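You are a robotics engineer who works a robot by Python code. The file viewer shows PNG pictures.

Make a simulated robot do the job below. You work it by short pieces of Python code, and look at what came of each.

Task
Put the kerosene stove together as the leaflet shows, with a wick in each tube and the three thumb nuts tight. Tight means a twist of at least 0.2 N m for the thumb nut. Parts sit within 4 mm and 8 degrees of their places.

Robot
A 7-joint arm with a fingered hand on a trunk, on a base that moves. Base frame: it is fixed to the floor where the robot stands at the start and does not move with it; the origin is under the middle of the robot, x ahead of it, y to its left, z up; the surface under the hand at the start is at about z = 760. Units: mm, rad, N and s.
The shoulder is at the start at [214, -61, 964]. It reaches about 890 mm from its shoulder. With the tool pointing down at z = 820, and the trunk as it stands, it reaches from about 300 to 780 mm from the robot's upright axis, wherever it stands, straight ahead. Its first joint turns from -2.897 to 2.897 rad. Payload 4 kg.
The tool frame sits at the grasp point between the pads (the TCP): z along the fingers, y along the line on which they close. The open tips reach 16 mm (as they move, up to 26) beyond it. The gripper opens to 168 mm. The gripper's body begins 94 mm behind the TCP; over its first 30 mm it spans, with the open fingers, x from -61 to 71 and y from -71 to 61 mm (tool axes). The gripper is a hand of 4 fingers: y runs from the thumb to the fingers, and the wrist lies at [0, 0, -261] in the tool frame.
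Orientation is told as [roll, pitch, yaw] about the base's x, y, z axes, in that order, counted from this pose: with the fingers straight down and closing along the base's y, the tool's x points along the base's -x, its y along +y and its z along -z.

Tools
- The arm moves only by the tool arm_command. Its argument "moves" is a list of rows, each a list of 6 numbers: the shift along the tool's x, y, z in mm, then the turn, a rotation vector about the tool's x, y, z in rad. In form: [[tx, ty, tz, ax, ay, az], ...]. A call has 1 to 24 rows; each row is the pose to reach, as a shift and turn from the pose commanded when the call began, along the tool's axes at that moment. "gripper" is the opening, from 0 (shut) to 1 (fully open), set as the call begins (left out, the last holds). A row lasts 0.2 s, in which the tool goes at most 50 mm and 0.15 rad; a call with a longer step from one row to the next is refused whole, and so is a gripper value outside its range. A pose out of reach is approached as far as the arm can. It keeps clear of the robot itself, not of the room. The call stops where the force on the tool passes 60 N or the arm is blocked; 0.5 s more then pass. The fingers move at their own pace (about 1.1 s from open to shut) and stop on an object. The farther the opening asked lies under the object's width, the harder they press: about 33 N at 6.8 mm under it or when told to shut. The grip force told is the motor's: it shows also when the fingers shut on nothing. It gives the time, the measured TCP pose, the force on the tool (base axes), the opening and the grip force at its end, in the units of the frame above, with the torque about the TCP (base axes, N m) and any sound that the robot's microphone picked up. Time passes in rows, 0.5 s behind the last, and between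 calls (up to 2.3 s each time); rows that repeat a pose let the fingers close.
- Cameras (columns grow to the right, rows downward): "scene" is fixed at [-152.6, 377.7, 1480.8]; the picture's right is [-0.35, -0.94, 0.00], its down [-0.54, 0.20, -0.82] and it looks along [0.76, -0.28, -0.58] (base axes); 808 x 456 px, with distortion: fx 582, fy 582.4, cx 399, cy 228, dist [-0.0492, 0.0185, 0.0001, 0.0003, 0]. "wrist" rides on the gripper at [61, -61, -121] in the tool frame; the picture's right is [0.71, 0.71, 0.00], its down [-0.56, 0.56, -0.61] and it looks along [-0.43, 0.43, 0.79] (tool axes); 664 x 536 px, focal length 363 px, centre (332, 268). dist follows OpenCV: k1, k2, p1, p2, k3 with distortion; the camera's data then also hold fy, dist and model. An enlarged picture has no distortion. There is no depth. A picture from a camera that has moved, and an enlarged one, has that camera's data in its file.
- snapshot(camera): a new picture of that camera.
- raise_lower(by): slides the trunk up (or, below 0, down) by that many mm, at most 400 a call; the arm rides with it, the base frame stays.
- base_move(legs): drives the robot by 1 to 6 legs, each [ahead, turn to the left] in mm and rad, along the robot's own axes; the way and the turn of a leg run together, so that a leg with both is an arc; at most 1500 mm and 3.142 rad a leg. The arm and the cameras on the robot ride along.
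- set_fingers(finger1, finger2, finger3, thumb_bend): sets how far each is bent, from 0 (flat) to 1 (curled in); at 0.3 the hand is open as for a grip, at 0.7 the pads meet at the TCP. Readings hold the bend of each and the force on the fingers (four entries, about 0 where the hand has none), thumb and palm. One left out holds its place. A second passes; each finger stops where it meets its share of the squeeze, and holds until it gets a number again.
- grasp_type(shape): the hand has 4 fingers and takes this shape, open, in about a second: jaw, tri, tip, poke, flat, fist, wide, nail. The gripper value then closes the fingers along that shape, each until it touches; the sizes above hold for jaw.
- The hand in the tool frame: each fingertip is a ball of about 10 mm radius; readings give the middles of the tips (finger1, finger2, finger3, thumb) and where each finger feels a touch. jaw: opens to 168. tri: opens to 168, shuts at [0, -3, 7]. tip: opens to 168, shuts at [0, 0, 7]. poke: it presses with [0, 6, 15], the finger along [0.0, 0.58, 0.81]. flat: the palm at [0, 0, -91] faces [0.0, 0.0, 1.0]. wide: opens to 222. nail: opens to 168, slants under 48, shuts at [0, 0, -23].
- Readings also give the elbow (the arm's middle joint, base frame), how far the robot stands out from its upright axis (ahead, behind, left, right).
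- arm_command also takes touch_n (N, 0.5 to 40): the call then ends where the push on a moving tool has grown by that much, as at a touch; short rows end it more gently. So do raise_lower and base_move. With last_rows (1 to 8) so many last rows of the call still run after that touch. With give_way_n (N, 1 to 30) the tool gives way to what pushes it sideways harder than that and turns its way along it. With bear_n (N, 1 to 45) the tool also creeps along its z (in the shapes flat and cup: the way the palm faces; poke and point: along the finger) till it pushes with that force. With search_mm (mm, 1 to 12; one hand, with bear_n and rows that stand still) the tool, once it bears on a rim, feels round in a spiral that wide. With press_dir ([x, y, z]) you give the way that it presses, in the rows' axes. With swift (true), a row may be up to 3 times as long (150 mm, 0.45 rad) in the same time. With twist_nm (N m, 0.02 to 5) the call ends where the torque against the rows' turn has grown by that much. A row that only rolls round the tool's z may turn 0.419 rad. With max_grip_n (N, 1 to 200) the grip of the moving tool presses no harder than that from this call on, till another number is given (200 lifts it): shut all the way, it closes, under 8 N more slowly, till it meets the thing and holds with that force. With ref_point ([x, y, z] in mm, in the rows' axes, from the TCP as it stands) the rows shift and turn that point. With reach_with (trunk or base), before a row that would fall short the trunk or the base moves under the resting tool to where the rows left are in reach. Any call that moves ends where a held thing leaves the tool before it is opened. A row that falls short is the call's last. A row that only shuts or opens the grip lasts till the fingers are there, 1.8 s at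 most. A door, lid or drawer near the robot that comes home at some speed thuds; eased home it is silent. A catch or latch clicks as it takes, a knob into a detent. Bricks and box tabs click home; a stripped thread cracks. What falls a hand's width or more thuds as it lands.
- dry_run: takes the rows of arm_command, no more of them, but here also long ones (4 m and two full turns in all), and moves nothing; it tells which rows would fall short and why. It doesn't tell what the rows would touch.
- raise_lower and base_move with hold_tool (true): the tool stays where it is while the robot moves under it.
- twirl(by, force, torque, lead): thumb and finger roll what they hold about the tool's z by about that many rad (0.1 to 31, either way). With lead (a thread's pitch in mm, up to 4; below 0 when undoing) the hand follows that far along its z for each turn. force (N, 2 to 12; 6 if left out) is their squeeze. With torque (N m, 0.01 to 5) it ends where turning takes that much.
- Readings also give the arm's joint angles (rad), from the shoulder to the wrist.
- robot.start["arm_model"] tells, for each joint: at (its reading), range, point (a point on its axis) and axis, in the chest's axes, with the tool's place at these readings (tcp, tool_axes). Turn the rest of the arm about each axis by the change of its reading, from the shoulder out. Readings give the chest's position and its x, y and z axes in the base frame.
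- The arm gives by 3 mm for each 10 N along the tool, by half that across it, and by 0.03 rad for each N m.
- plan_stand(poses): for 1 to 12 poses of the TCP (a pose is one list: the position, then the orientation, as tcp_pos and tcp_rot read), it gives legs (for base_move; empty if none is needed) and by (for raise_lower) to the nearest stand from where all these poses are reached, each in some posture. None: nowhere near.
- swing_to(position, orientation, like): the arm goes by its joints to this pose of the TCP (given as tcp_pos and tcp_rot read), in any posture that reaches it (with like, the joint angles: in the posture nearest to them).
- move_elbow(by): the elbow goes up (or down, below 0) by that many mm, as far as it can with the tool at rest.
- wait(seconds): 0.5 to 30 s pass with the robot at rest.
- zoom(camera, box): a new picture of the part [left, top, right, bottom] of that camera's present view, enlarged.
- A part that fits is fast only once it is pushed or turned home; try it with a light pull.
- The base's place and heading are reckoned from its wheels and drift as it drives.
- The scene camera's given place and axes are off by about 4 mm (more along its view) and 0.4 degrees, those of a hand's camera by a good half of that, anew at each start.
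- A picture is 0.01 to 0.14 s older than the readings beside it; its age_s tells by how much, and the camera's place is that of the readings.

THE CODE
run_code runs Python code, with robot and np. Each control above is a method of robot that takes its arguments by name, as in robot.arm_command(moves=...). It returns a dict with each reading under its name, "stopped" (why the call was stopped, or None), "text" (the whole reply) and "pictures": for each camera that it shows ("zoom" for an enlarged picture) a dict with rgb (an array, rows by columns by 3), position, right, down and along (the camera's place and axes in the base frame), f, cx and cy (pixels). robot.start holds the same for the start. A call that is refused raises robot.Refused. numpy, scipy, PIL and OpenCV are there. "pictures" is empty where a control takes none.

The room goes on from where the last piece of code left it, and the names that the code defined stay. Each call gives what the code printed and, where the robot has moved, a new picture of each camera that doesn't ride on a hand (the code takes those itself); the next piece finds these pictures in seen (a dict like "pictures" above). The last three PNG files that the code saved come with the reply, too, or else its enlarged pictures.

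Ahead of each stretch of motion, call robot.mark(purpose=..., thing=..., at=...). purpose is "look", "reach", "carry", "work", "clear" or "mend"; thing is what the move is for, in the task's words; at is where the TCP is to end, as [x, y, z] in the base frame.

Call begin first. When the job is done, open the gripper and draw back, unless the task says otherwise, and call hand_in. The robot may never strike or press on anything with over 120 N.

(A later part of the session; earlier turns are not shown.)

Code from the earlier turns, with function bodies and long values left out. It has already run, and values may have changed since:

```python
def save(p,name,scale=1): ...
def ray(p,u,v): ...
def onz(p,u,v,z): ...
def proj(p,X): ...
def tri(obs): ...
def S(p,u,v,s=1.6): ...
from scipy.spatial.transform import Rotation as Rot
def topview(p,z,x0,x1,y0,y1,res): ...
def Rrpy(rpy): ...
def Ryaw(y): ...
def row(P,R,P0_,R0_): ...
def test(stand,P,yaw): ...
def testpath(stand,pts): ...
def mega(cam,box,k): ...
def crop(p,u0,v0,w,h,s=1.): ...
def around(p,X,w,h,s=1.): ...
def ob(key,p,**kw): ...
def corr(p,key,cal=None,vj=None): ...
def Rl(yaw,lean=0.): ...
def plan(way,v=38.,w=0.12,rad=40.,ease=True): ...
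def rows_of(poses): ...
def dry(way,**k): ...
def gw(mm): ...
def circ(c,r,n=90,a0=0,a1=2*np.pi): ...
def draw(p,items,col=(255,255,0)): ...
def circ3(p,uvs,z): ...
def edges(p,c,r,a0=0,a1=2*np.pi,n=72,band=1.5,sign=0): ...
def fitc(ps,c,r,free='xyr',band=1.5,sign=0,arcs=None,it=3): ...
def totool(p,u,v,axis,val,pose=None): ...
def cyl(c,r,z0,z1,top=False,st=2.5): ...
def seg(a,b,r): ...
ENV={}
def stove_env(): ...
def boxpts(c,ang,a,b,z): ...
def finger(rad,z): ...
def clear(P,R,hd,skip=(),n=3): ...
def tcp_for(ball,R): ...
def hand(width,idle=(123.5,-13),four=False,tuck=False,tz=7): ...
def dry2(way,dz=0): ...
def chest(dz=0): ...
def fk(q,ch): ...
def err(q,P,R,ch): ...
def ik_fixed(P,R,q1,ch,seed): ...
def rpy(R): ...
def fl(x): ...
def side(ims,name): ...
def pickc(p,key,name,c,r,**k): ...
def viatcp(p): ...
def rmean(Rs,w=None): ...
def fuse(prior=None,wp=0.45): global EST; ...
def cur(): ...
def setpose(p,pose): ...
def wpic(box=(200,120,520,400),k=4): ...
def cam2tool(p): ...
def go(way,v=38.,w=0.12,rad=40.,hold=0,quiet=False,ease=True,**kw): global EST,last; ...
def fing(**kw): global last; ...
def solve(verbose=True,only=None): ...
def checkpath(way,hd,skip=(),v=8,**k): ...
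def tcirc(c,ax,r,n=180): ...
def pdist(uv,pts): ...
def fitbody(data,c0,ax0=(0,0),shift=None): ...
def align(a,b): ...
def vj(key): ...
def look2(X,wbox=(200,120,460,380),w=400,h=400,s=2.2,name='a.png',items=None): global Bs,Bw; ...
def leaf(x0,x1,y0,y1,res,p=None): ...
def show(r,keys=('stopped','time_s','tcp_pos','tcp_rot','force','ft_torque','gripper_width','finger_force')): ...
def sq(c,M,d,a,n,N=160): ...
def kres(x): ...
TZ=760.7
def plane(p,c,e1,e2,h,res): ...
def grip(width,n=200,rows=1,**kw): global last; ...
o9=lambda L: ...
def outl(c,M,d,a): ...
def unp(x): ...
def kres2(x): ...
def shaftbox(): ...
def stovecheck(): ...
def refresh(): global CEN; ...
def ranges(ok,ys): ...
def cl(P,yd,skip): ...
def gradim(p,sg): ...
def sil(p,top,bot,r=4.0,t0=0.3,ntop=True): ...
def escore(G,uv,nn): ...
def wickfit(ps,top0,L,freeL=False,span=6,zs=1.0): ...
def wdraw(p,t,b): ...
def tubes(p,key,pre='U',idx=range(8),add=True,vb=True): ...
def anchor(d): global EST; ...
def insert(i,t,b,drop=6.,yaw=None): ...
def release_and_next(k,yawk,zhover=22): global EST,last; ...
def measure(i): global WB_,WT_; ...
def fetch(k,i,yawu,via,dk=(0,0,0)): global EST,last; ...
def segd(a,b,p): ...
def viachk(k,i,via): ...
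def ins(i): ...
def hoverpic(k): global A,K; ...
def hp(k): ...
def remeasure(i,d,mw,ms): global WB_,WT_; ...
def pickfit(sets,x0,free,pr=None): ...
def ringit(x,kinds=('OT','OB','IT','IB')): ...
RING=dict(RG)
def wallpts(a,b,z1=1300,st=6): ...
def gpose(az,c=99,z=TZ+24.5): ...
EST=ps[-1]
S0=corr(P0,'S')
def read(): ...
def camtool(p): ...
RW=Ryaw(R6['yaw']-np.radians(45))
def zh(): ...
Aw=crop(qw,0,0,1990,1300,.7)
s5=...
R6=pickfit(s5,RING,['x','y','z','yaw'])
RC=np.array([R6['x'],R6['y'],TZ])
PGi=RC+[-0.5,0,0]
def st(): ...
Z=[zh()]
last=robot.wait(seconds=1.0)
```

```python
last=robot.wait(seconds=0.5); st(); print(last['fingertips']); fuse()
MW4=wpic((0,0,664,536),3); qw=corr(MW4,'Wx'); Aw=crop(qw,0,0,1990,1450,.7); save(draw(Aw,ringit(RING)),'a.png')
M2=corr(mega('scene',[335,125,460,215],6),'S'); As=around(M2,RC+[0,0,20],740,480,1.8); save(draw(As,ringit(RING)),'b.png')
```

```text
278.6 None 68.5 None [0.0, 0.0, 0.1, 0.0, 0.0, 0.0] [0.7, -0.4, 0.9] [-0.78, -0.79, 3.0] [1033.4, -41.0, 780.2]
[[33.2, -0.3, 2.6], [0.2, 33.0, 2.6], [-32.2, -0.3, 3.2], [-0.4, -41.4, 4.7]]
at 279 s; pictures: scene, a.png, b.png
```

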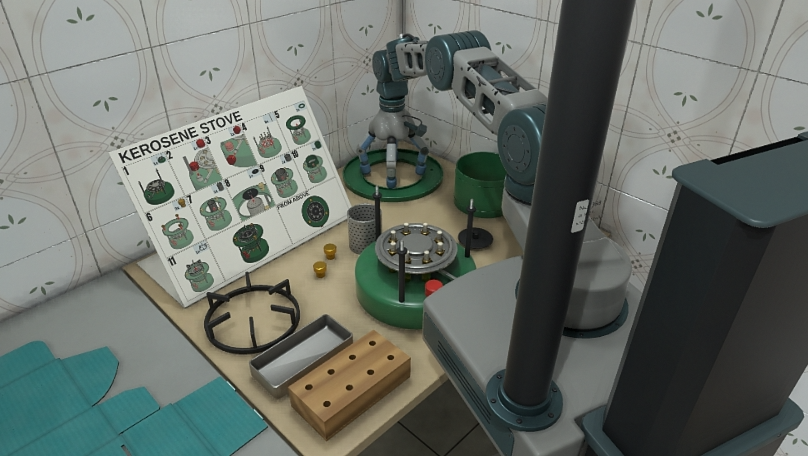

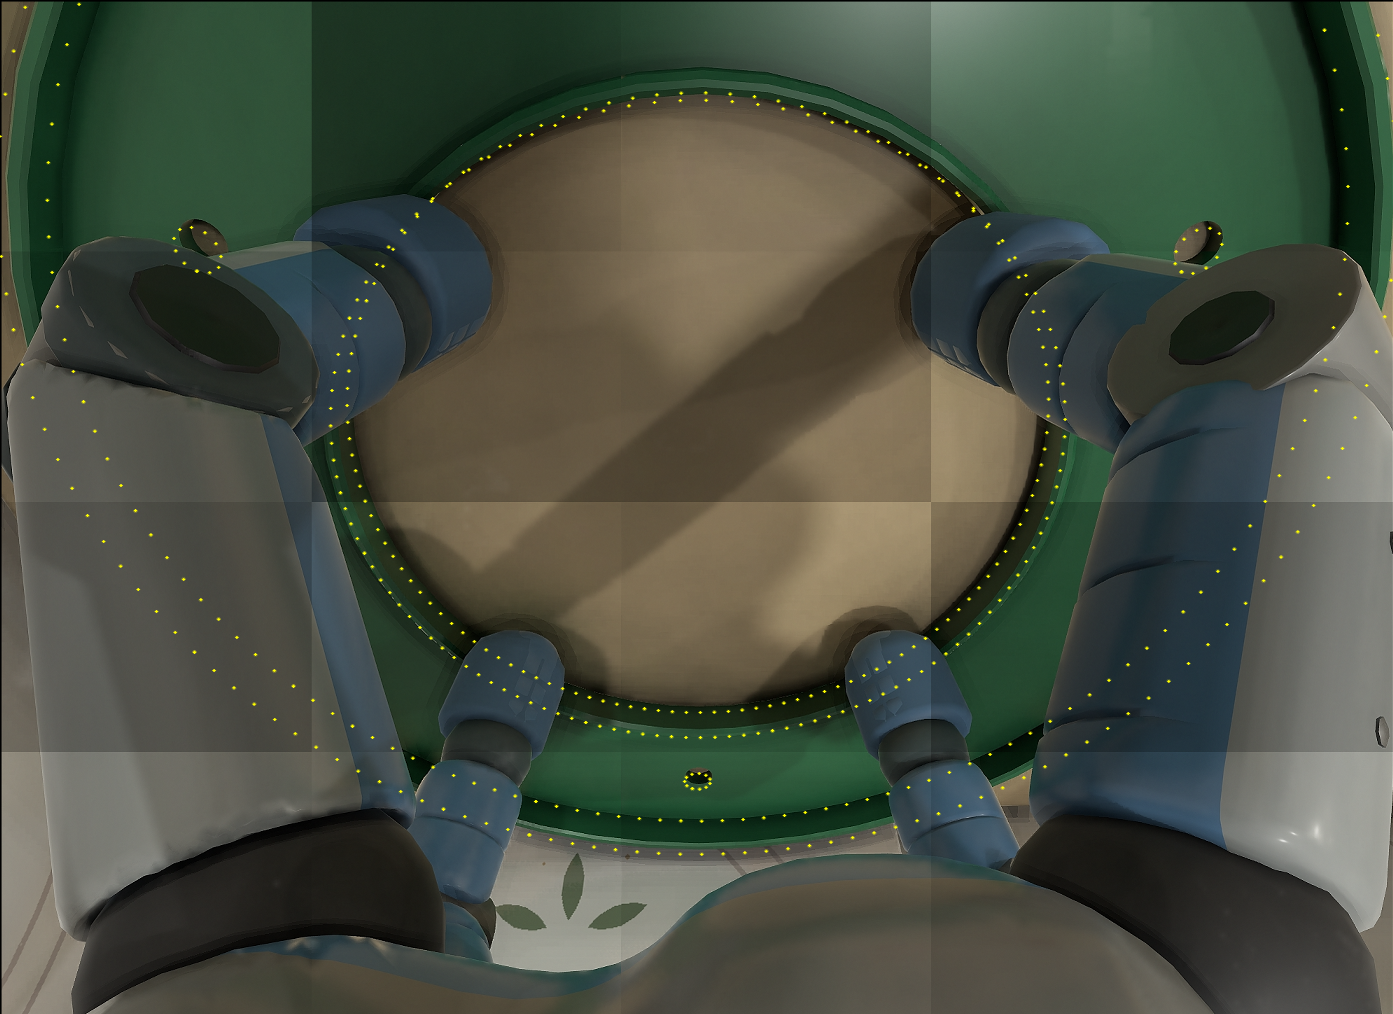

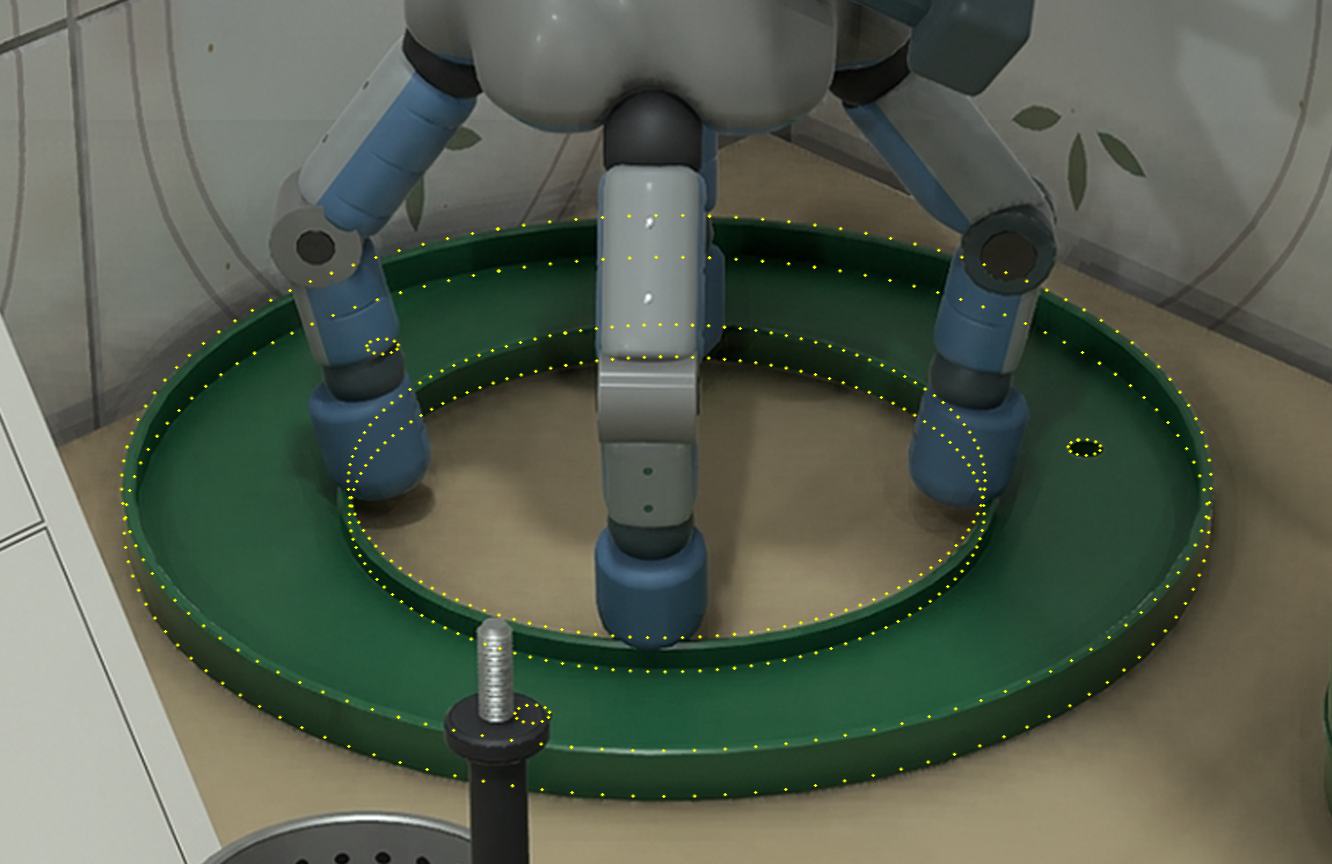

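```python
W1,e=tri([(Aw,578,853),(As,419,232)]); print(W1,e)
print('table edges',onz(As,60,445,TZ),onz(As,755,135,TZ),onz(As,1330,383,TZ),onz(As,560,195,TZ))
a_,b_=onz(S0,122,267,TZ),onz(As,755,135,TZ)
t=(onz(As,1330,383,TZ)-b_)[:2]; t/=-np.linalg.norm(t); print('normal from right edge',t,np.degrees(np.arctan2(t[1],t[0])))
NW=np.array([np.cos(np.radians(26.8)),np.sin(np.radians(26.8)),0])
print('ring centre to wall',(W1-RC)@NW,'to table edge',(b_-RC)@NW,(onz(As,60,445,TZ)-RC)@NW)
Wd=(W1-RC)@NW
ENV['wallB']=wallpts((RC+NW*Wd+[0.45*170,-0.89*170,0])[:2],(RC+NW*Wd+[-0.45*600,0.89*600,0])[:2])
for dx in (0,Wd-124.7):
    P,R=gpose(206.8,z=TZ+18); P=P+NW*dx
    print(P,clear(P,R,hand(62),skip=('ring','table'),n=3))
```

```text
[1166.18  -23.28  770.34] [0.38, 0.38]
table edges [1109.85   83.06  760.7 ] [1207.49 -125.94  760.7 ] [1036.95 -209.75  760.7 ] [1192.36  -68.27  760.7 ]
normal from right edge [0.9  0.44] 26.171147266273167
ring centre to wall 126.26523502596815 to table edge 116.84977549569591 123.9328758788572
[945.21 -85.46 778.7 ] [(10.2, 'drum', 'th'), (15.6, 'wallR', 'f3'), (44.1, 'leaflet', 'f1')]
[946.61 -84.75 778.7 ] [(11.5, 'drum', 'th'), (15.7, 'wallR', 'f3'), (42.7, 'leaflet', 'f1')]
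at 279 s; pictures: none, as the robot has not moved
```

```python
PG,RGR=gpose(203,c=100.5,z=TZ+18); P,R=cur()
robot.mark(purpose='mend',thing='top ring',at=fl(PG))
go([(np.r_[P[:2],800],R)],v=12,quiet=True)
last=robot.grasp_type(shape='tip'); fuse(EST[0])
way=[(np.r_[P[:2]*.35+PG[:2]*.65,802],Ryaw(np.radians(-52))),(np.r_[PG[:2],797],RGR)]
checkpath(way,hand(110),rad=20,skip=('ring',)); print(clear(PG,RGR,hand(62),skip=('ring','table')))
```

```text
clearance {'drum': (10.4, 'th', [941.0, -80.0, 797.0])}
[(16.4, 'drum', 'th'), (22.6, 'wallR', 'f3'), (35.2, 'leaflet', 'f1')]
at 281 s; pictures: scene
```

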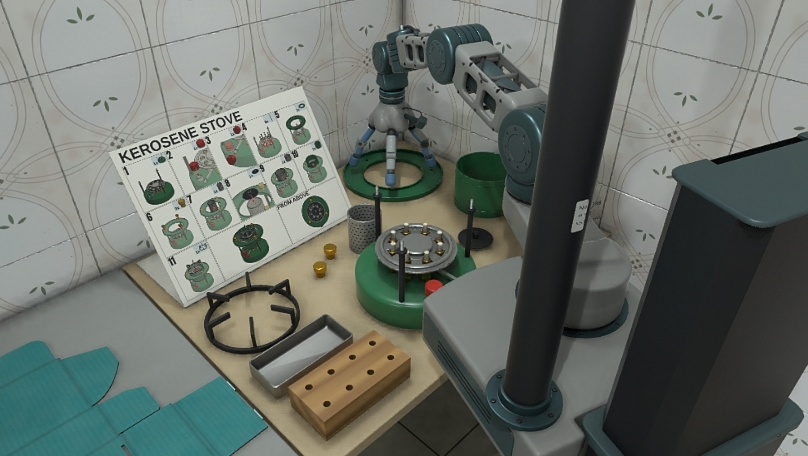

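```python
go(way,rad=20,v=22,w=0.1,gripper=gw(64),max_grip_n=12); print(last['fingertips'],last['gripper_width'])
RGt=RGR@Rot.from_rotvec([-0.004,0,0]).as_matrix()
go([(np.r_[PG[:2],784],RGt),(np.r_[PG[:2],775],RGt)],v=4,rad=2,ease=False,touch_n=3); st(); print(last['fingertips'])
P,R=cur(); ydir=RGR[:,1]
go([(P+ydir*11.5,RGt)],v=3,hold=1); st(); print(last['fingertips'])
```

```text
est [940.64 -80.45 797.69] [0.003, 0.002, -1.166] stopped=None | time_s=283.4 | force=[0.2, -0.1, 0.5] | ft_torque=[0.03, -0.02, 0.01] | gripper_width=64.9 | finger_force=0.0
[[124.7, -0.2, -13.1], [-0.1, 42.3, 7.0], [-124.5, 0.0, -13.1], [0.0, -41.5, 5.4]] 64.9
est [941.46 -78.6  777.43] [0.003, 0.001, -1.165] stopped=stopped in row 6: the force on the tool changed by as much a | time_s=285.3 | force=[-0.3, -0.2, 1.0] | ft_torque=[0.0, -0.03, -0.01] | gripper_width=64.8 | finger_force=0.0
285.3 stopped in row 6: the force on the tool changed by as much as was asked; the commanded pose now lies on the row's line, as far along as the tool got 64.8 [None, [-0.3, 42.9, 17.1], None, None] [0.0, 1.0, 0.1, 0.1, 0.1, 0.0] [-0.3, -0.2, 1.0] None [941.7, -79.1, 777.2]
[[124.7, -0.2, -13.1], [-0.1, 40.9, 6.8], [-124.5, 0.0, -13.1], [0.0, -41.5, 5.4]]
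est [952.6  -74.58 777.59] [0.008, -0.005, -1.174] stopped=None | time_s=287.2 | force=[1.0, 1.0, 2.5] | ft_torque=[-0.01, 0.09, 0.0] | gripper_width=61.8 | finger_force=0.1
287.2 None 61.8 [None, None, None, [3.7, -42.7, 17.4]] [0.0, 0.0, 0.0, 0.1, 2.4, 0.0] [1.0, 1.0, 2.5] None [953.1, -75.8, 777.7]
[[123.0, 0.1, -11.9], [-0.4, 39.0, 5.9], [-123.5, -0.4, -12.5], [-0.6, -39.7, 6.0]]
at 287 s; pictures: scene
```

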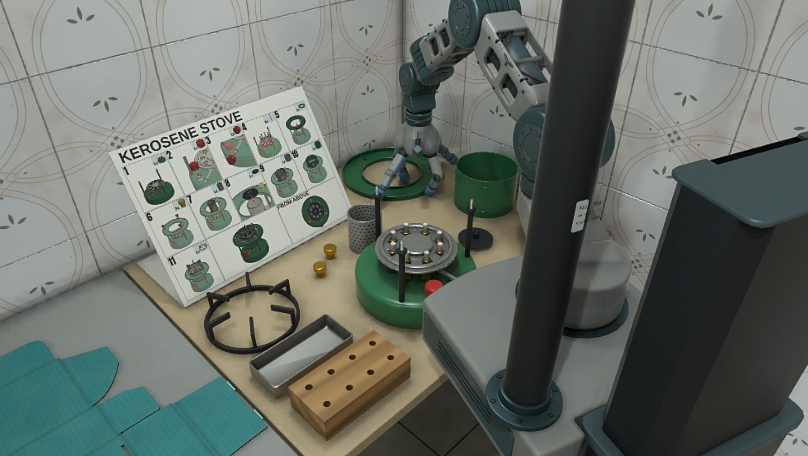

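```python
MW4=wpic((100,60,600,440),3); qw=corr(MW4,'Wx'); save(draw(qw,ringit(RING)),'a.png')
M2=corr(mega('scene',[335,125,460,215],6),'S'); As=around(M2,RC+[0,0,20],740,480,1.8); save(draw(As,ringit(RING)),'b.png')
```

```text
at 287 s; pictures: a.png, b.png
```

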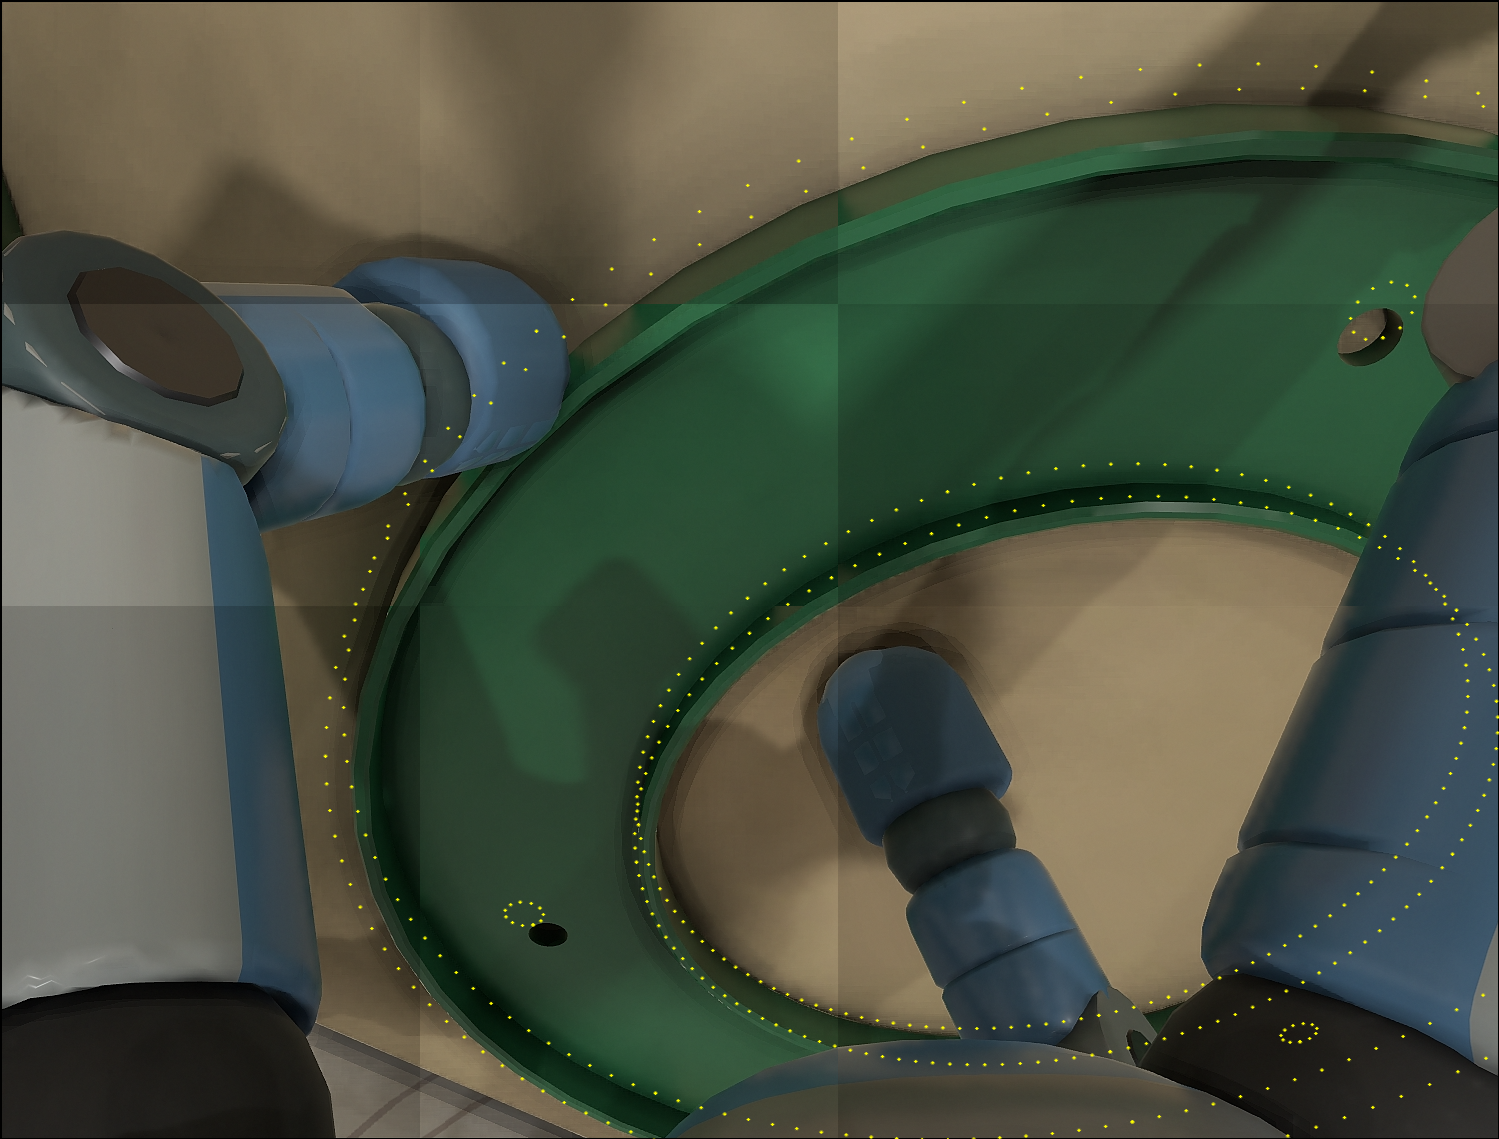

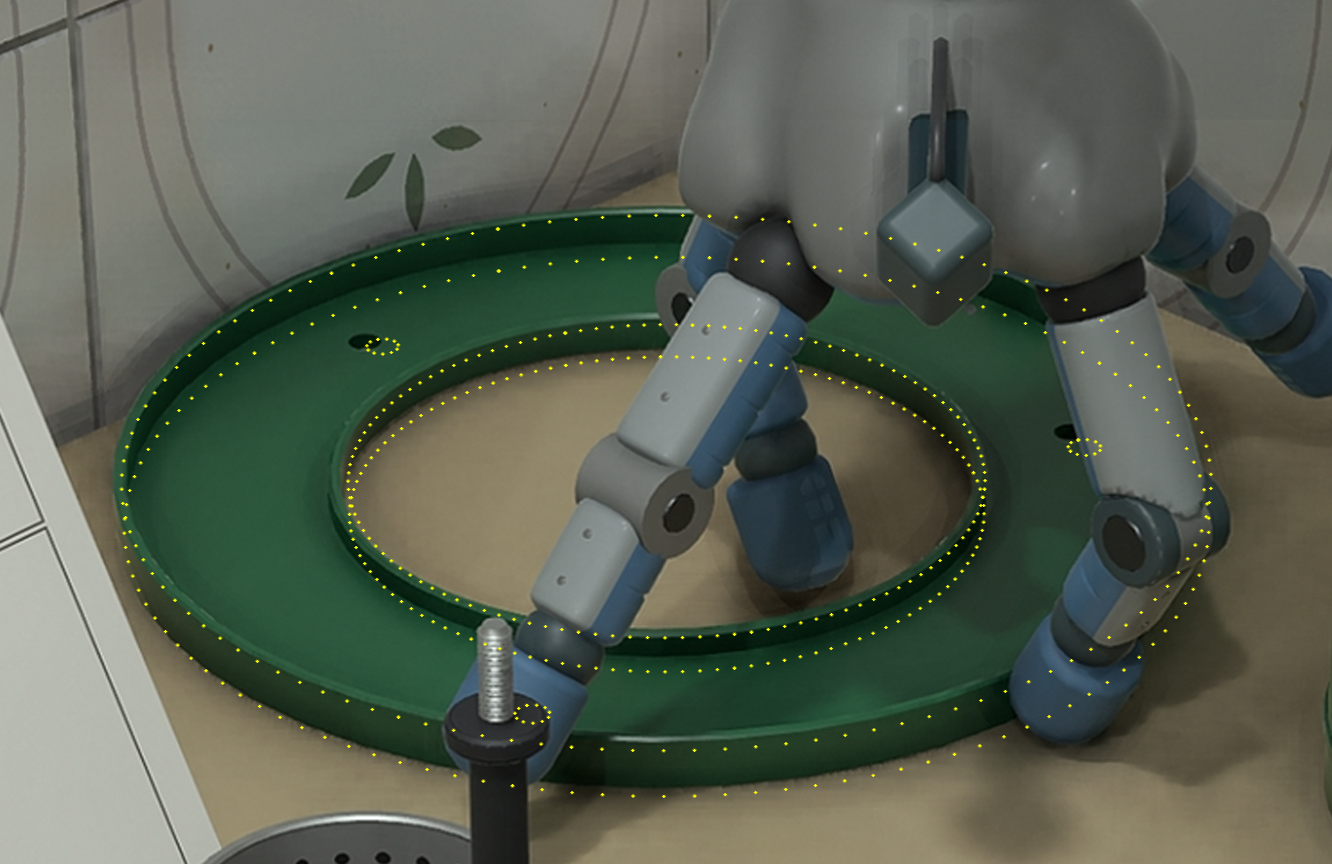

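```python
P,R=cur(); go([(P+ydir*9,RGt)],v=1.5,ease=False,touch_n=5); st(); print(last['fingertips'])
```

```text
est [958.28 -73.65 777.92] [-0.005, 0.001, -1.174] stopped=stopped in row 6: the force on the tool changed by as much a | time_s=289.1 | force=[-1.3, -0.7, 2.1] | ft_torque=[-0.08, 0.1, 0.01] | gripper_width=64.4 | finger_force=0.1
289.1 stopped in row 6: the force on the tool changed by as much as was asked; the commanded pose now lies on the row's line, as far along as the tool got 64.4 [None, [-0.4, 43.2, 17.3], None, [-0.4, -42.6, 13.5]] [0.0, 0.4, 0.1, 0.0, 3.3, 0.1] [-1.3, -0.7, 2.1] None [959.1, -75.2, 778.6]
[[123.6, -0.5, -12.5], [0.2, 40.5, 6.3], [-124.3, 0.1, -12.9], [0.2, -41.7, 6.6]]
at 289 s; pictures: scene
```

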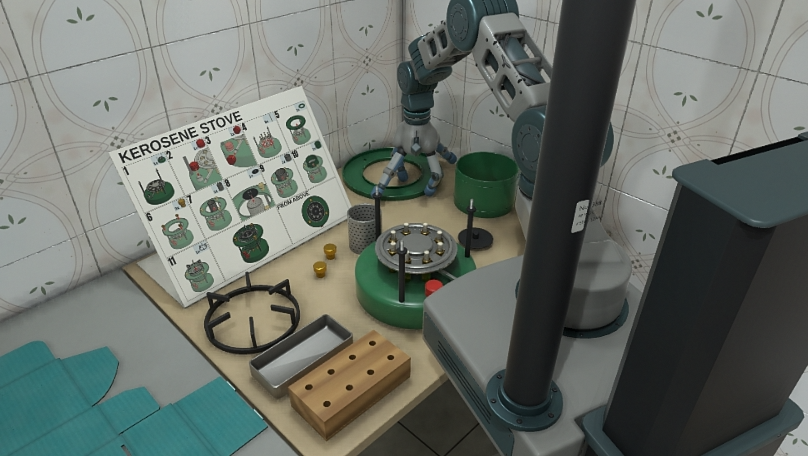

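```python
P,R=cur(); go([(P+ydir*3.5,RGt)],v=2,ease=False,hold=2); st(); print(last['fingertips'])
MW4=wpic((100,60,600,440),3); qw=corr(MW4,'Wx'); save(draw(qw,ringit(RING)),'a.png')
```

```text
est [960.31 -72.41 777.79] [0.001, 0.002, -1.169] stopped=None | time_s=290.2 | force=[-4.1, -1.6, 4.5] | ft_torque=[-0.08, 0.21, 0.02] | gripper_width=65.9 | finger_force=0.2
290.2 None 65.9 [None, None, None, [-0.2, -42.1, 11.6]] [0.0, 0.0, 0.0, 0.0, 7.1, 0.1] [-4.1, -1.6, 4.5] [-4.12, -1.47, 4.1] [959.6, -72.9, 777.9]
[[123.6, -0.5, -12.5], [0.2, 40.5, 6.3], [-124.3, 0.1, -12.9], [0.6, -42.9, 6.8]]
at 290 s; pictures: scene, a.png
```

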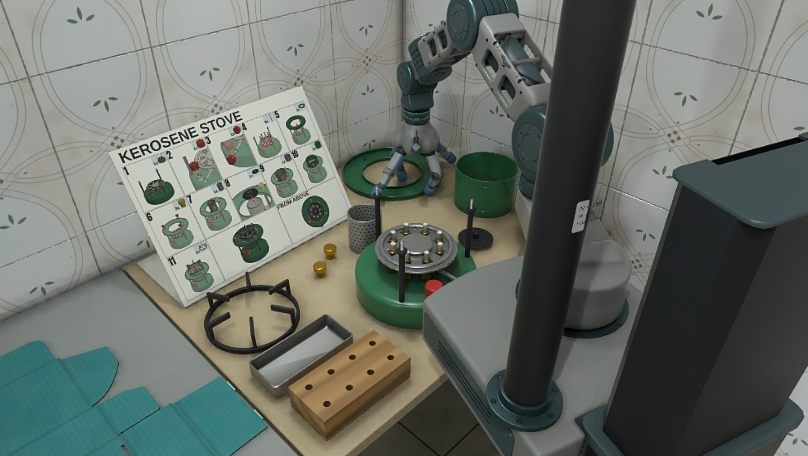

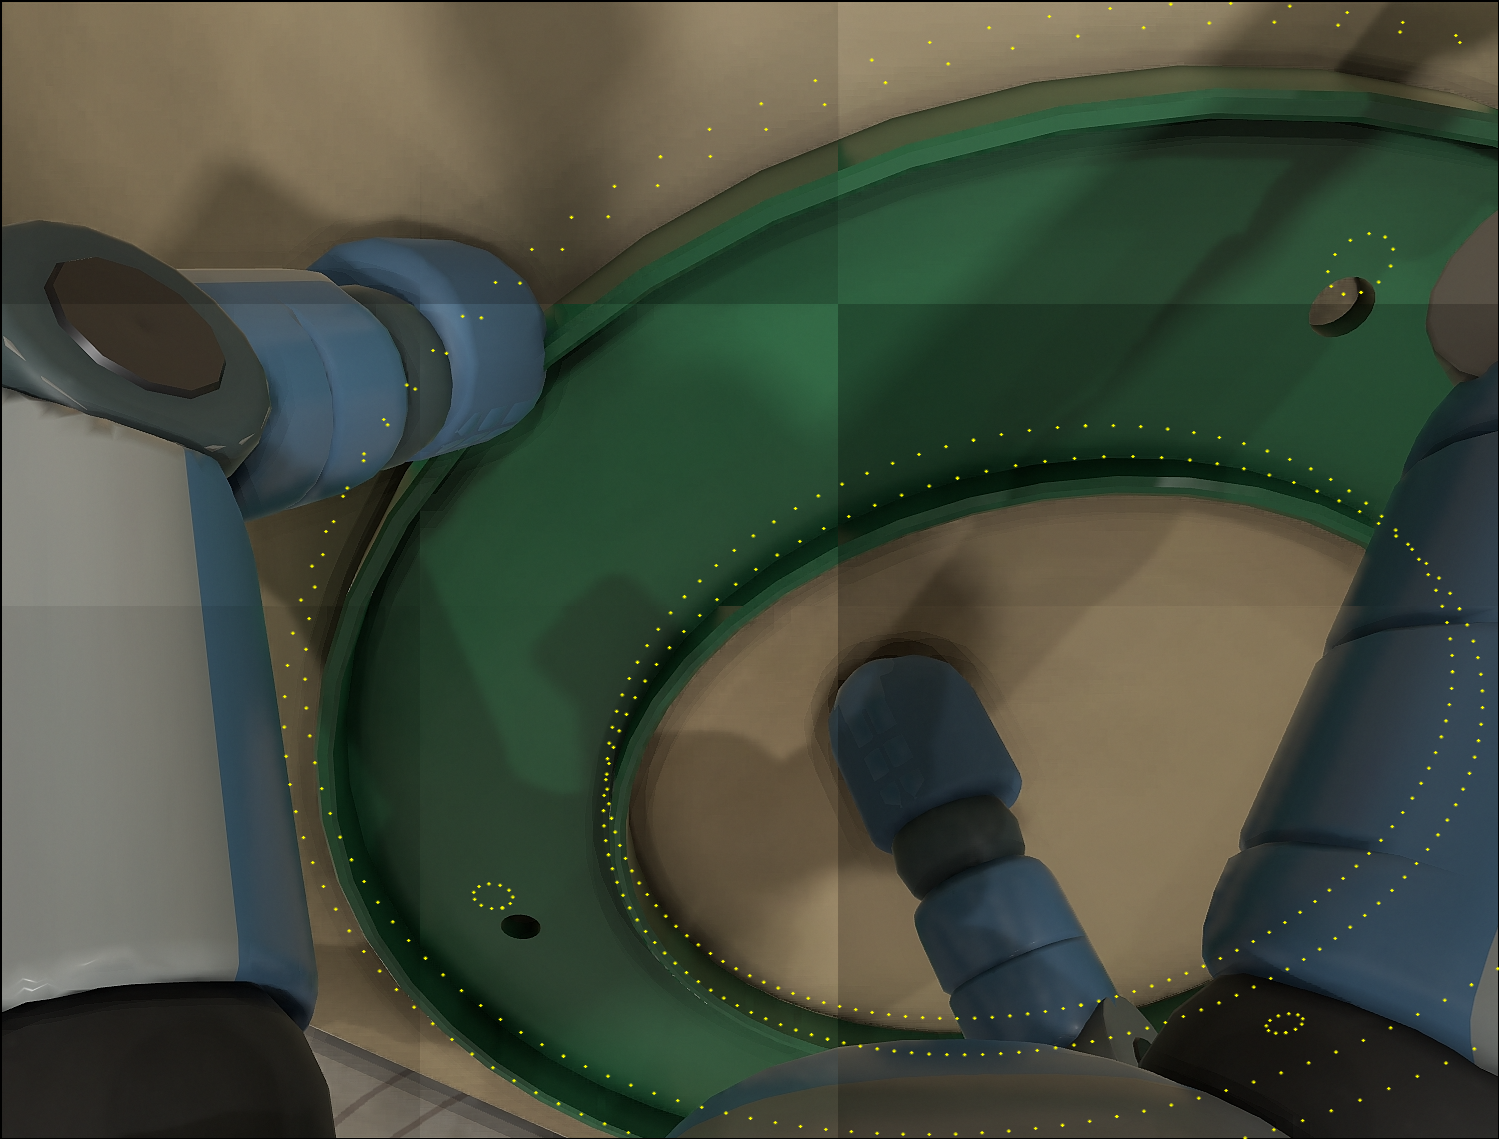

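```python
P,R=cur(); piv=np.array([0,-34.5,6.5]); C0=P+R@piv+ydir*2.0   # the thumb's contact, with the commanded preload kept
cmd=lambda h,th,f: (lambda Rn:(C0+ydir*f+[0,0,h]-Rn@piv,Rn))(R@Rot.from_rotvec([th,0,0]).as_matrix())
ps=[cmd(0,0,0),cmd(0.3,0,1),cmd(2,0,1),cmd(4.5,.01,1),cmd(7.5,.035,1),cmd(10.5,.07,1),cmd(13,.105,1),cmd(14.7,.135,1),cmd(15.5,.15,1),cmd(15.5,.15,1),cmd(15.5,.15,1)]
robot.mark(purpose='work',thing='top ring',at=fl(ps[-1][0]))
last=robot.arm_command(moves=rows_of(ps)); fuse(); st(); print(last['fingertips'],last['tcp_rot'])
MW4=wpic((100,60,600,440),3); qw=corr(MW4,'Wx'); save(qw['rgb'],'a.png')
M2=corr(mega('scene',[335,125,460,215],6),'S'); As=around(M2,RC+[0,0,20],740,480,1.8); save(As['rgb'],'b.png')
```

```text
292.6 None 65.3 None [0.0, 0.0, 0.0, 0.0, 0.0, 0.0] [-0.1, -0.4, 0.6] [-0.24, -0.03, 0.78] [963.9, -70.3, 787.3]
[[123.6, -0.5, -12.5], [0.2, 40.5, 6.3], [-124.3, 0.1, -12.9], [-0.2, -41.5, 7.3]] [-0.141, 0.0, -1.166]
at 293 s; pictures: scene, a.png, b.png
```

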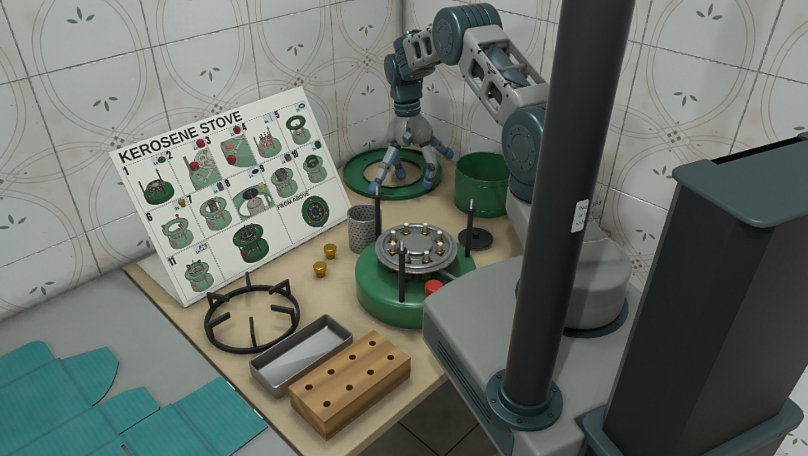

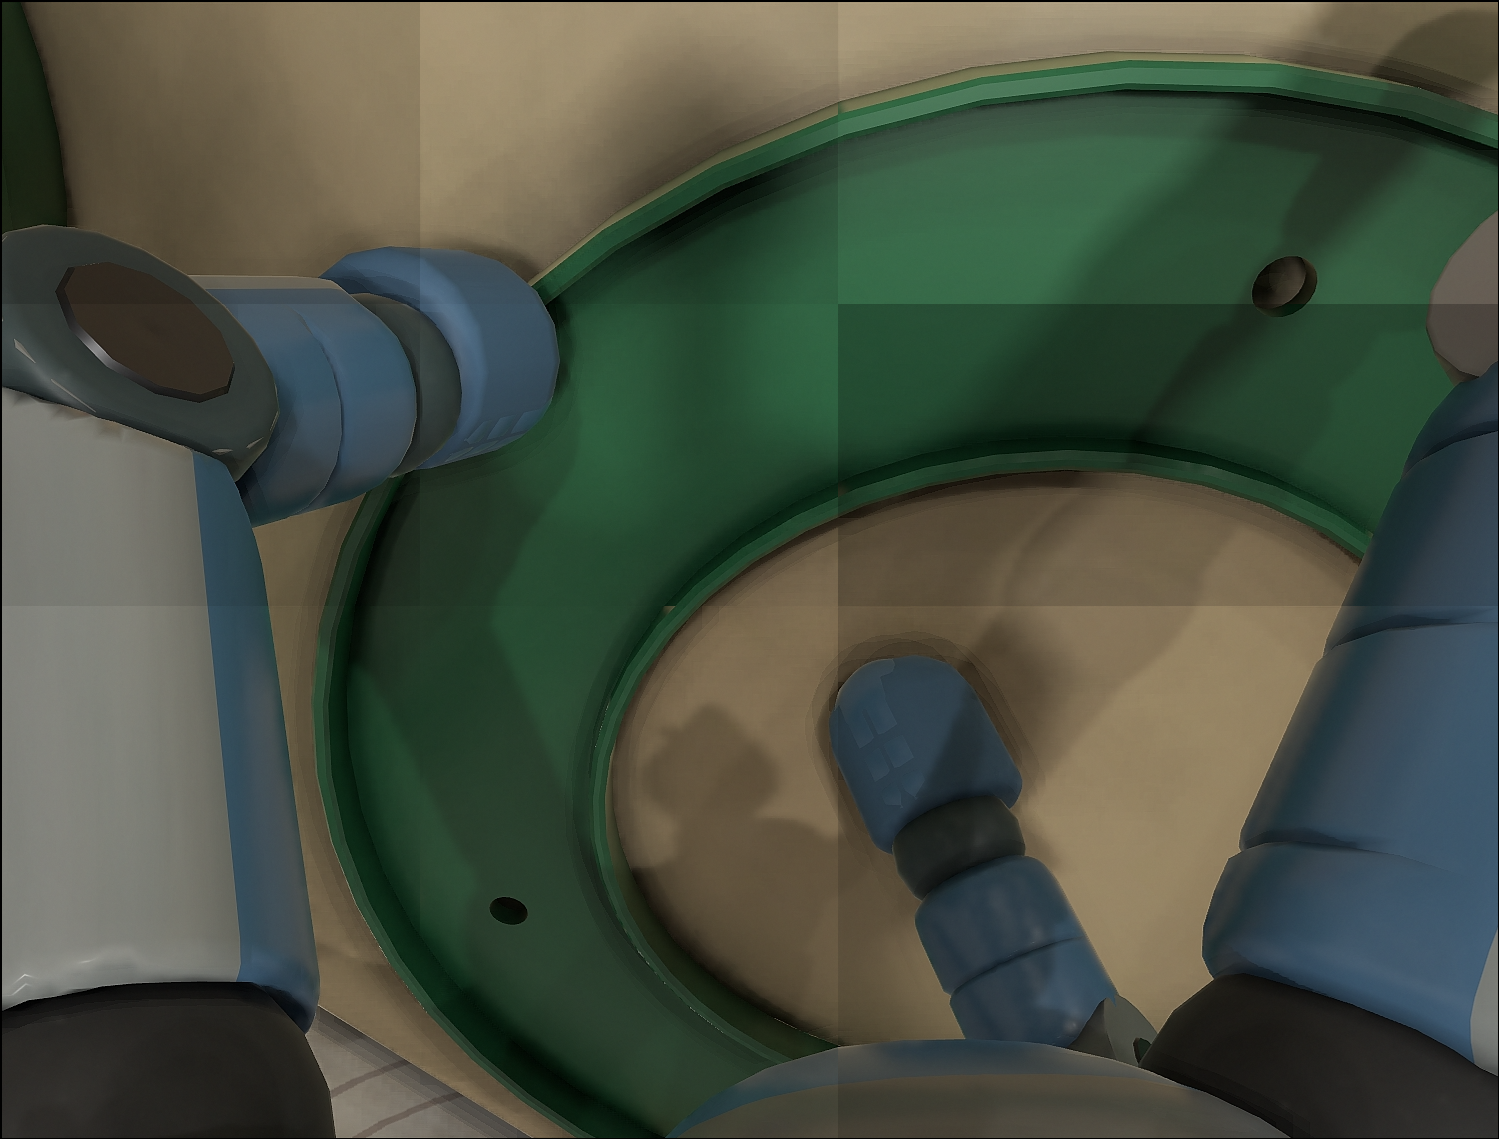

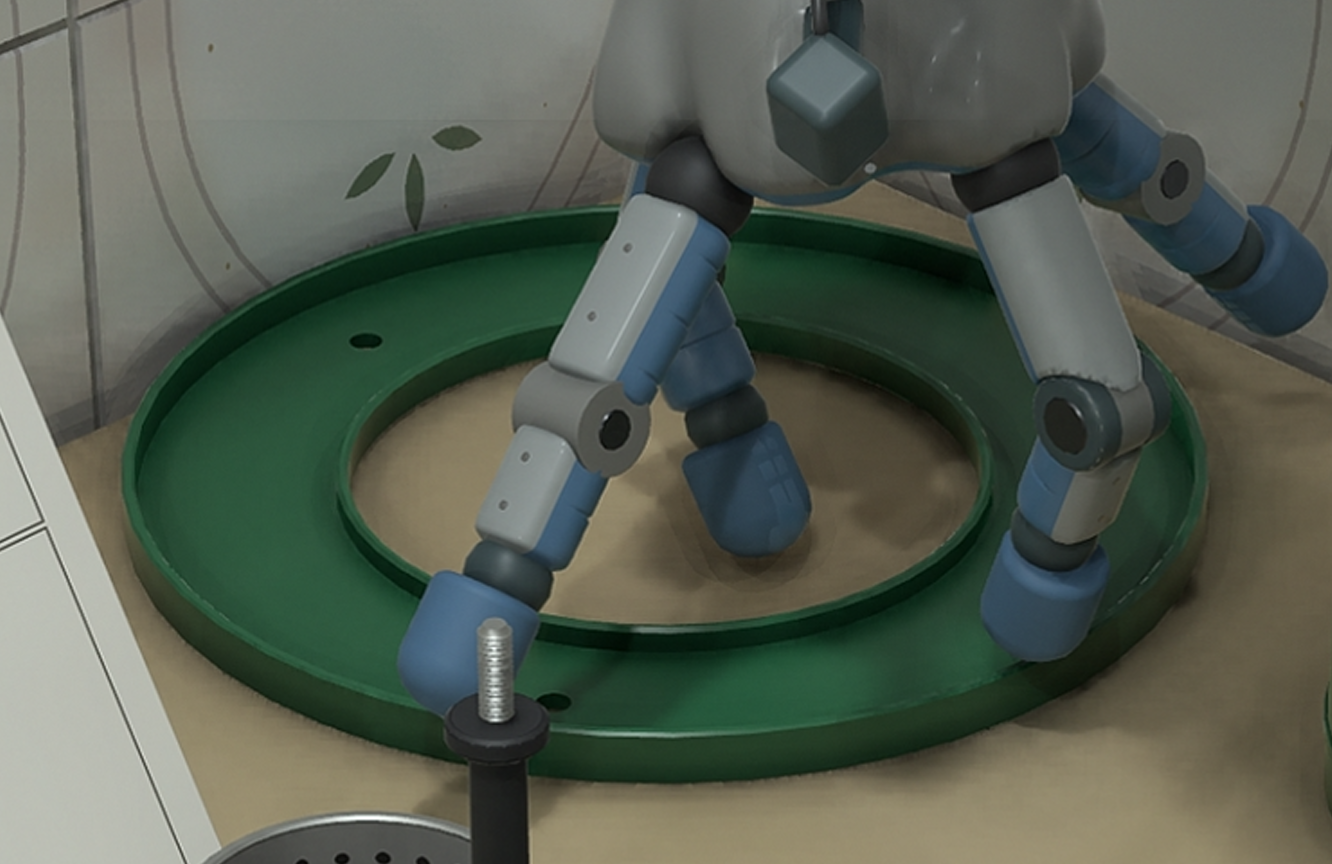

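```python
Ra=pickfit([(As,'H0',[(366,341)]),(As,'H1',[(554,702)]),(As,'OB',[(650,783),(850,764),(300,727)]),(As,'OT',[(122,480),(1207,480),(600,733),(560,207)])],RING,['x','y','yaw'])
Rb=pickfit([(As,'H0',[(365,342)]),(As,'H2',[(1071,432)]),(As,'OB',[(680,785),(850,768),(300,734)]),(As,'OT',[(114,480),(650,737),(600,208)])],RING,['x','y','yaw'])
Rc=pickfit([(As,'H0',[(382,347)]),(As,'H2',[(1085,448)]),(As,'OB',[(660,799)]),(As,'OT',[(121,495),(1211,495),(650,750)])],RING,['x','y','yaw'])
for r in (Rc,Rb,Ra): print('to wall',(W1-[r['x'],r['y'],0])[:2]@NW[:2])
MW5=wpic((200,300,560,480),5); save(MW5['rgb'],'a.png')
M3=corr(mega('scene',[335,130,400,190],6),'S'); A3=around(M3,RC+NW*125,300,220,4); save(A3['rgb'],'b.png')
```

```text
{'x': (1039.409, 0.189), 'y': (-42.593, 0.109), 'yaw': (0.464, 0.001)} rms 0.86
{'x': (1038.171, 0.19), 'y': (-40.374, 0.146), 'yaw': (0.443, 0.002)} rms 0.83
{'x': (1032.997, 0.215), 'y': (-40.759, 0.149), 'yaw': (0.413, 0.002)} rms 0.18
to wall 126.7586605273123
to wall 121.96622207582305
to wall 121.86224266851136
at 293 s; pictures: a.png, b.png
```

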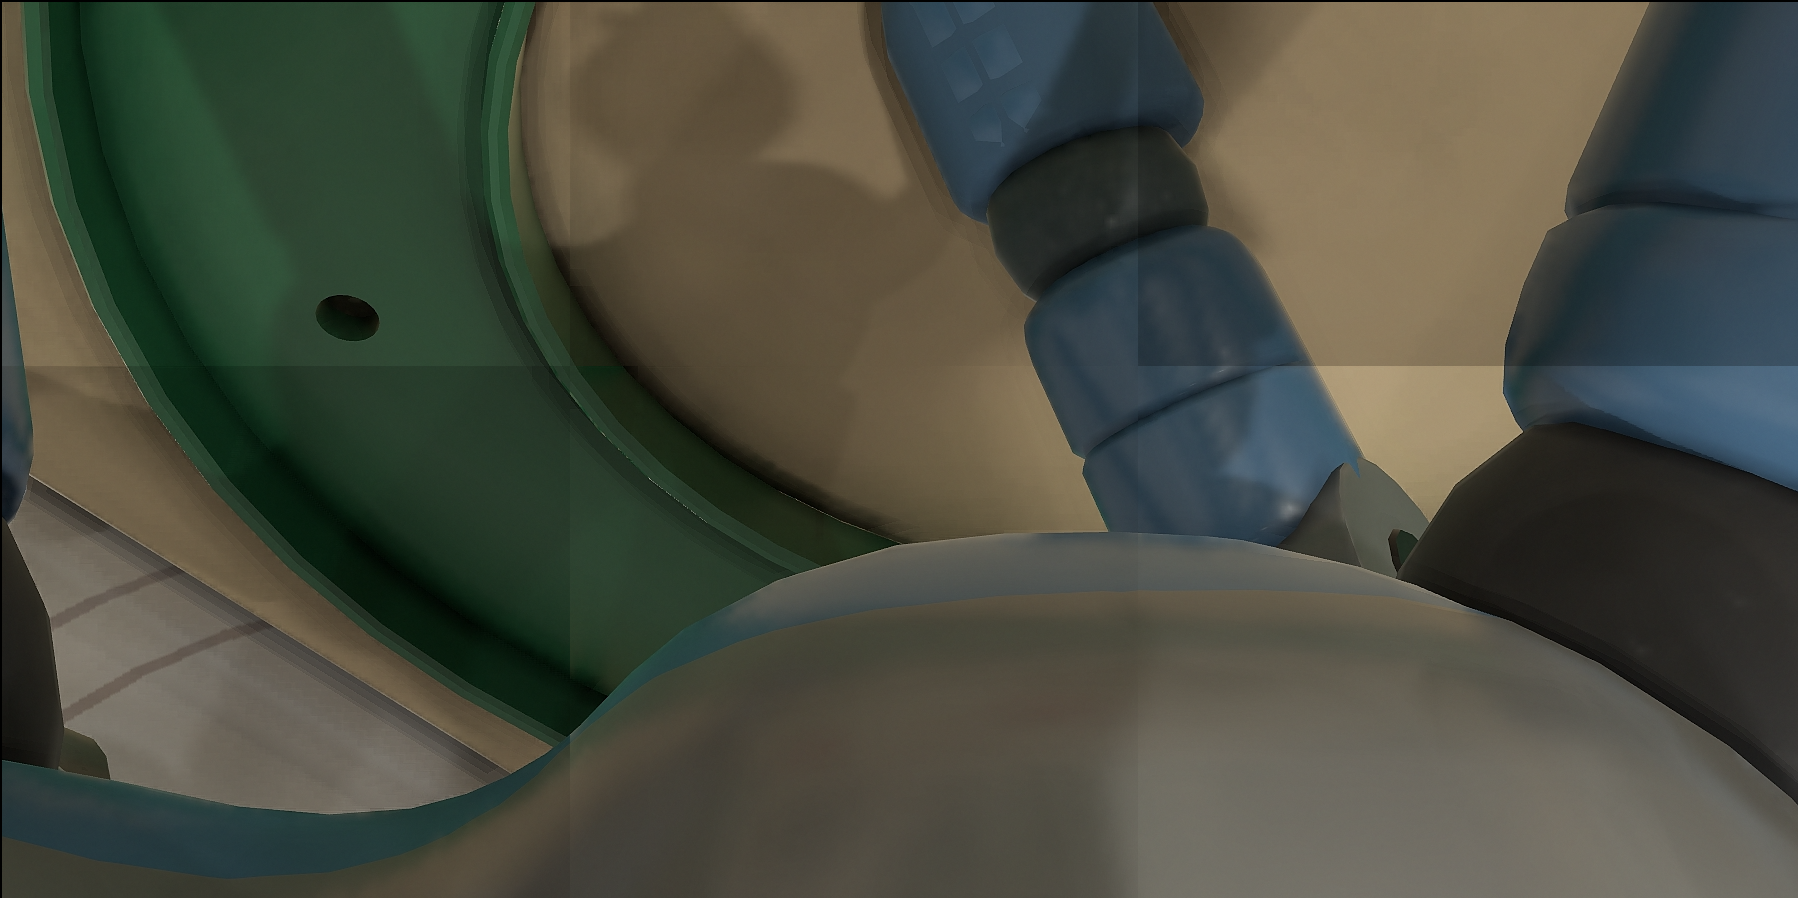

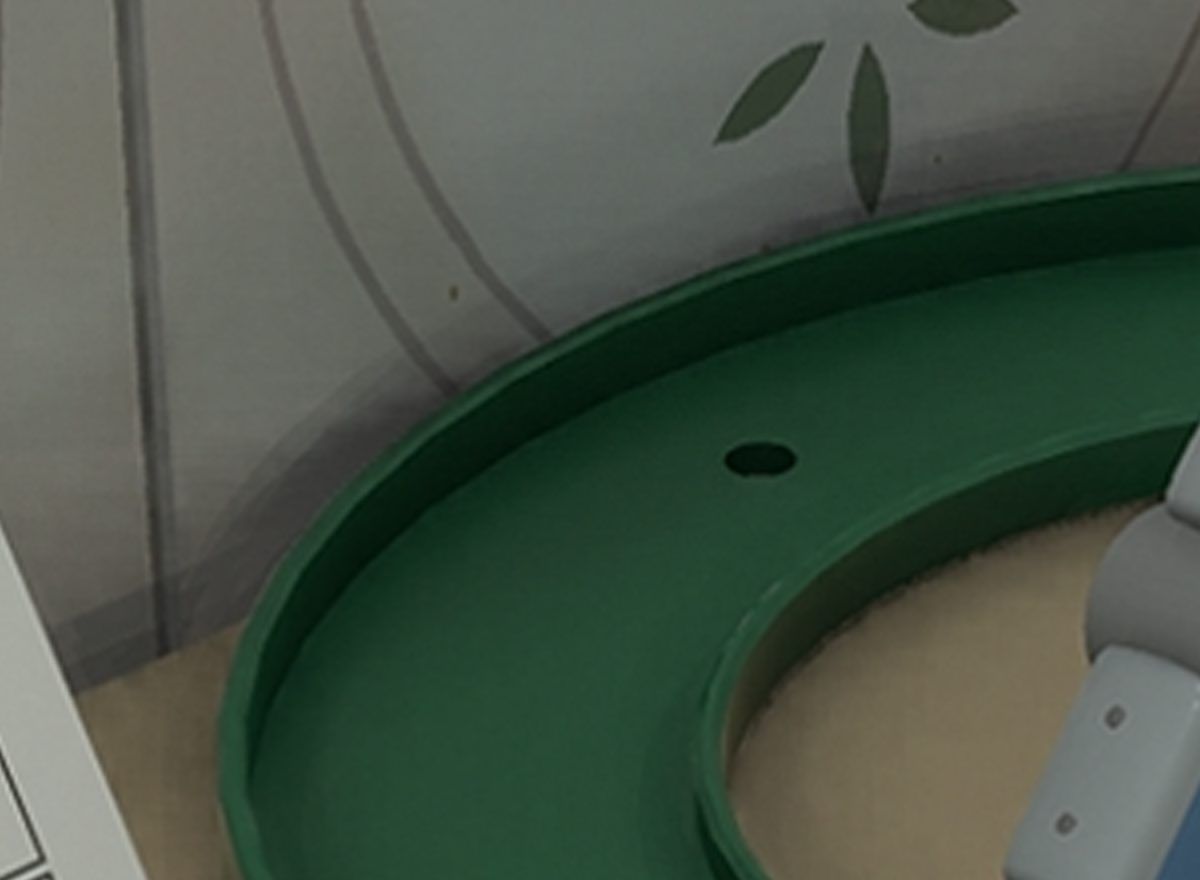

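```python
RING.update(x=Ra['x']+0.4,y=Ra['y'],yaw=Ra['yaw']); RC=np.array([RING['x'],RING['y'],TZ])
ENV['ring']=np.concatenate([cyl(RC,125,TZ,TZ+12),cyl(RC,73,TZ,TZ+8),cyl(RC,124,TZ+3,TZ+3,75)])
PA,RGR=gpose(205.5,c=44,z=TZ+16); ydir=RGR[:,1]; P,R=cur()
print(clear(PA,RGR,hand(168),skip=('table',),n=4)); print(clear(gpose(205.5,c=99,z=TZ+25)[0],RGR,hand(52),skip=('table','ring'),n=4))
way=[(P+ydir*6+[0,0,9],RGR@Rot.from_rotvec([0.08,0,0]).as_matrix()),(PA+[0,0,19],RGR)]
checkpath(way,hand(168),rad=10,skip=('ring',))
```

```text
[(-0.3, 'ring', 'th'), (12.9, 'wallR', 'f3'), (21.2, 'leaflet', 'f1'), (38.7, 'drum', 'th')]
[(13.7, 'wallR', 'f3'), (16.0, 'drum', 'th'), (40.6, 'leaflet', 'f1'), (99.0, 'N0', 'f1')]
clearance {'table': (0.8, 'f2', [966.0, -69.0, 791.0]), 'wallR': (12.9, 'f3', [1000.0, -62.0, 796.0])}
at 293 s; pictures: none, as the robot has not moved
```

```python
robot.mark(purpose='mend',thing='top ring',at=fl(PA))
go([(P+ydir*8+[0,0,10],RGR@Rot.from_rotvec([0.03,0,0]).as_matrix())],v=8,w=0.05,quiet=True)
PA=gpose(205.5,c=44.5,z=TZ+16)[0]
go([(PA+[0,0,20],RGR)],v=10,gripper=1.0,max_grip_n=14); print(last['fingertips'],last['gripper_width'])
RGt=RGR@Rot.from_rotvec([-0.004,0,0]).as_matrix()
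go([(PA+[0,0,5],RGt),(PA+[0,0,-3],RGt)],v=4,rad=2,ease=False,touch_n=3); st(); print(last['fingertips'])
M2=corr(mega('scene',[335,125,460,215],6),'S'); As=around(M2,RC+[0,0,20],740,480,1.8); save(draw(As,ringit(RING)),'b.png')
```

```text
est [1000.19  -61.84  796.43] [-0.003, 0.0, -1.125] stopped=None | time_s=295.1 | force=[0.0, -0.8, 0.3] | ft_torque=[-0.01, 0.02, -0.02] | gripper_width=166.8 | finger_force=0.0
[[123.6, -0.5, -12.5], [-0.1, 93.0, 6.8], [-124.3, 0.1, -12.9], [-0.7, -92.7, 6.8]] 166.8
est [1000.51  -62.41  774.21] [0.009, -0.0, -1.124] stopped=None | time_s=296.6 | force=[-0.1, 0.1, 1.3] | ft_torque=[-0.06, 0.16, 0.0] | gripper_width=166.8 | finger_force=0.0
296.6 None 166.8 [None, None, None, [-0.2, -94.1, 13.5]] [0.0, 0.2, 0.1, 0.0, 1.7, 0.1] [-0.1, 0.1, 1.3] None [1001.8, -63.5, 774.2]
[[123.6, -0.5, -12.5], [-0.1, 93.0, 6.8], [-124.3, 0.1, -12.9], [0.3, -93.2, 6.0]]
at 297 s; pictures: scene, b.png
```

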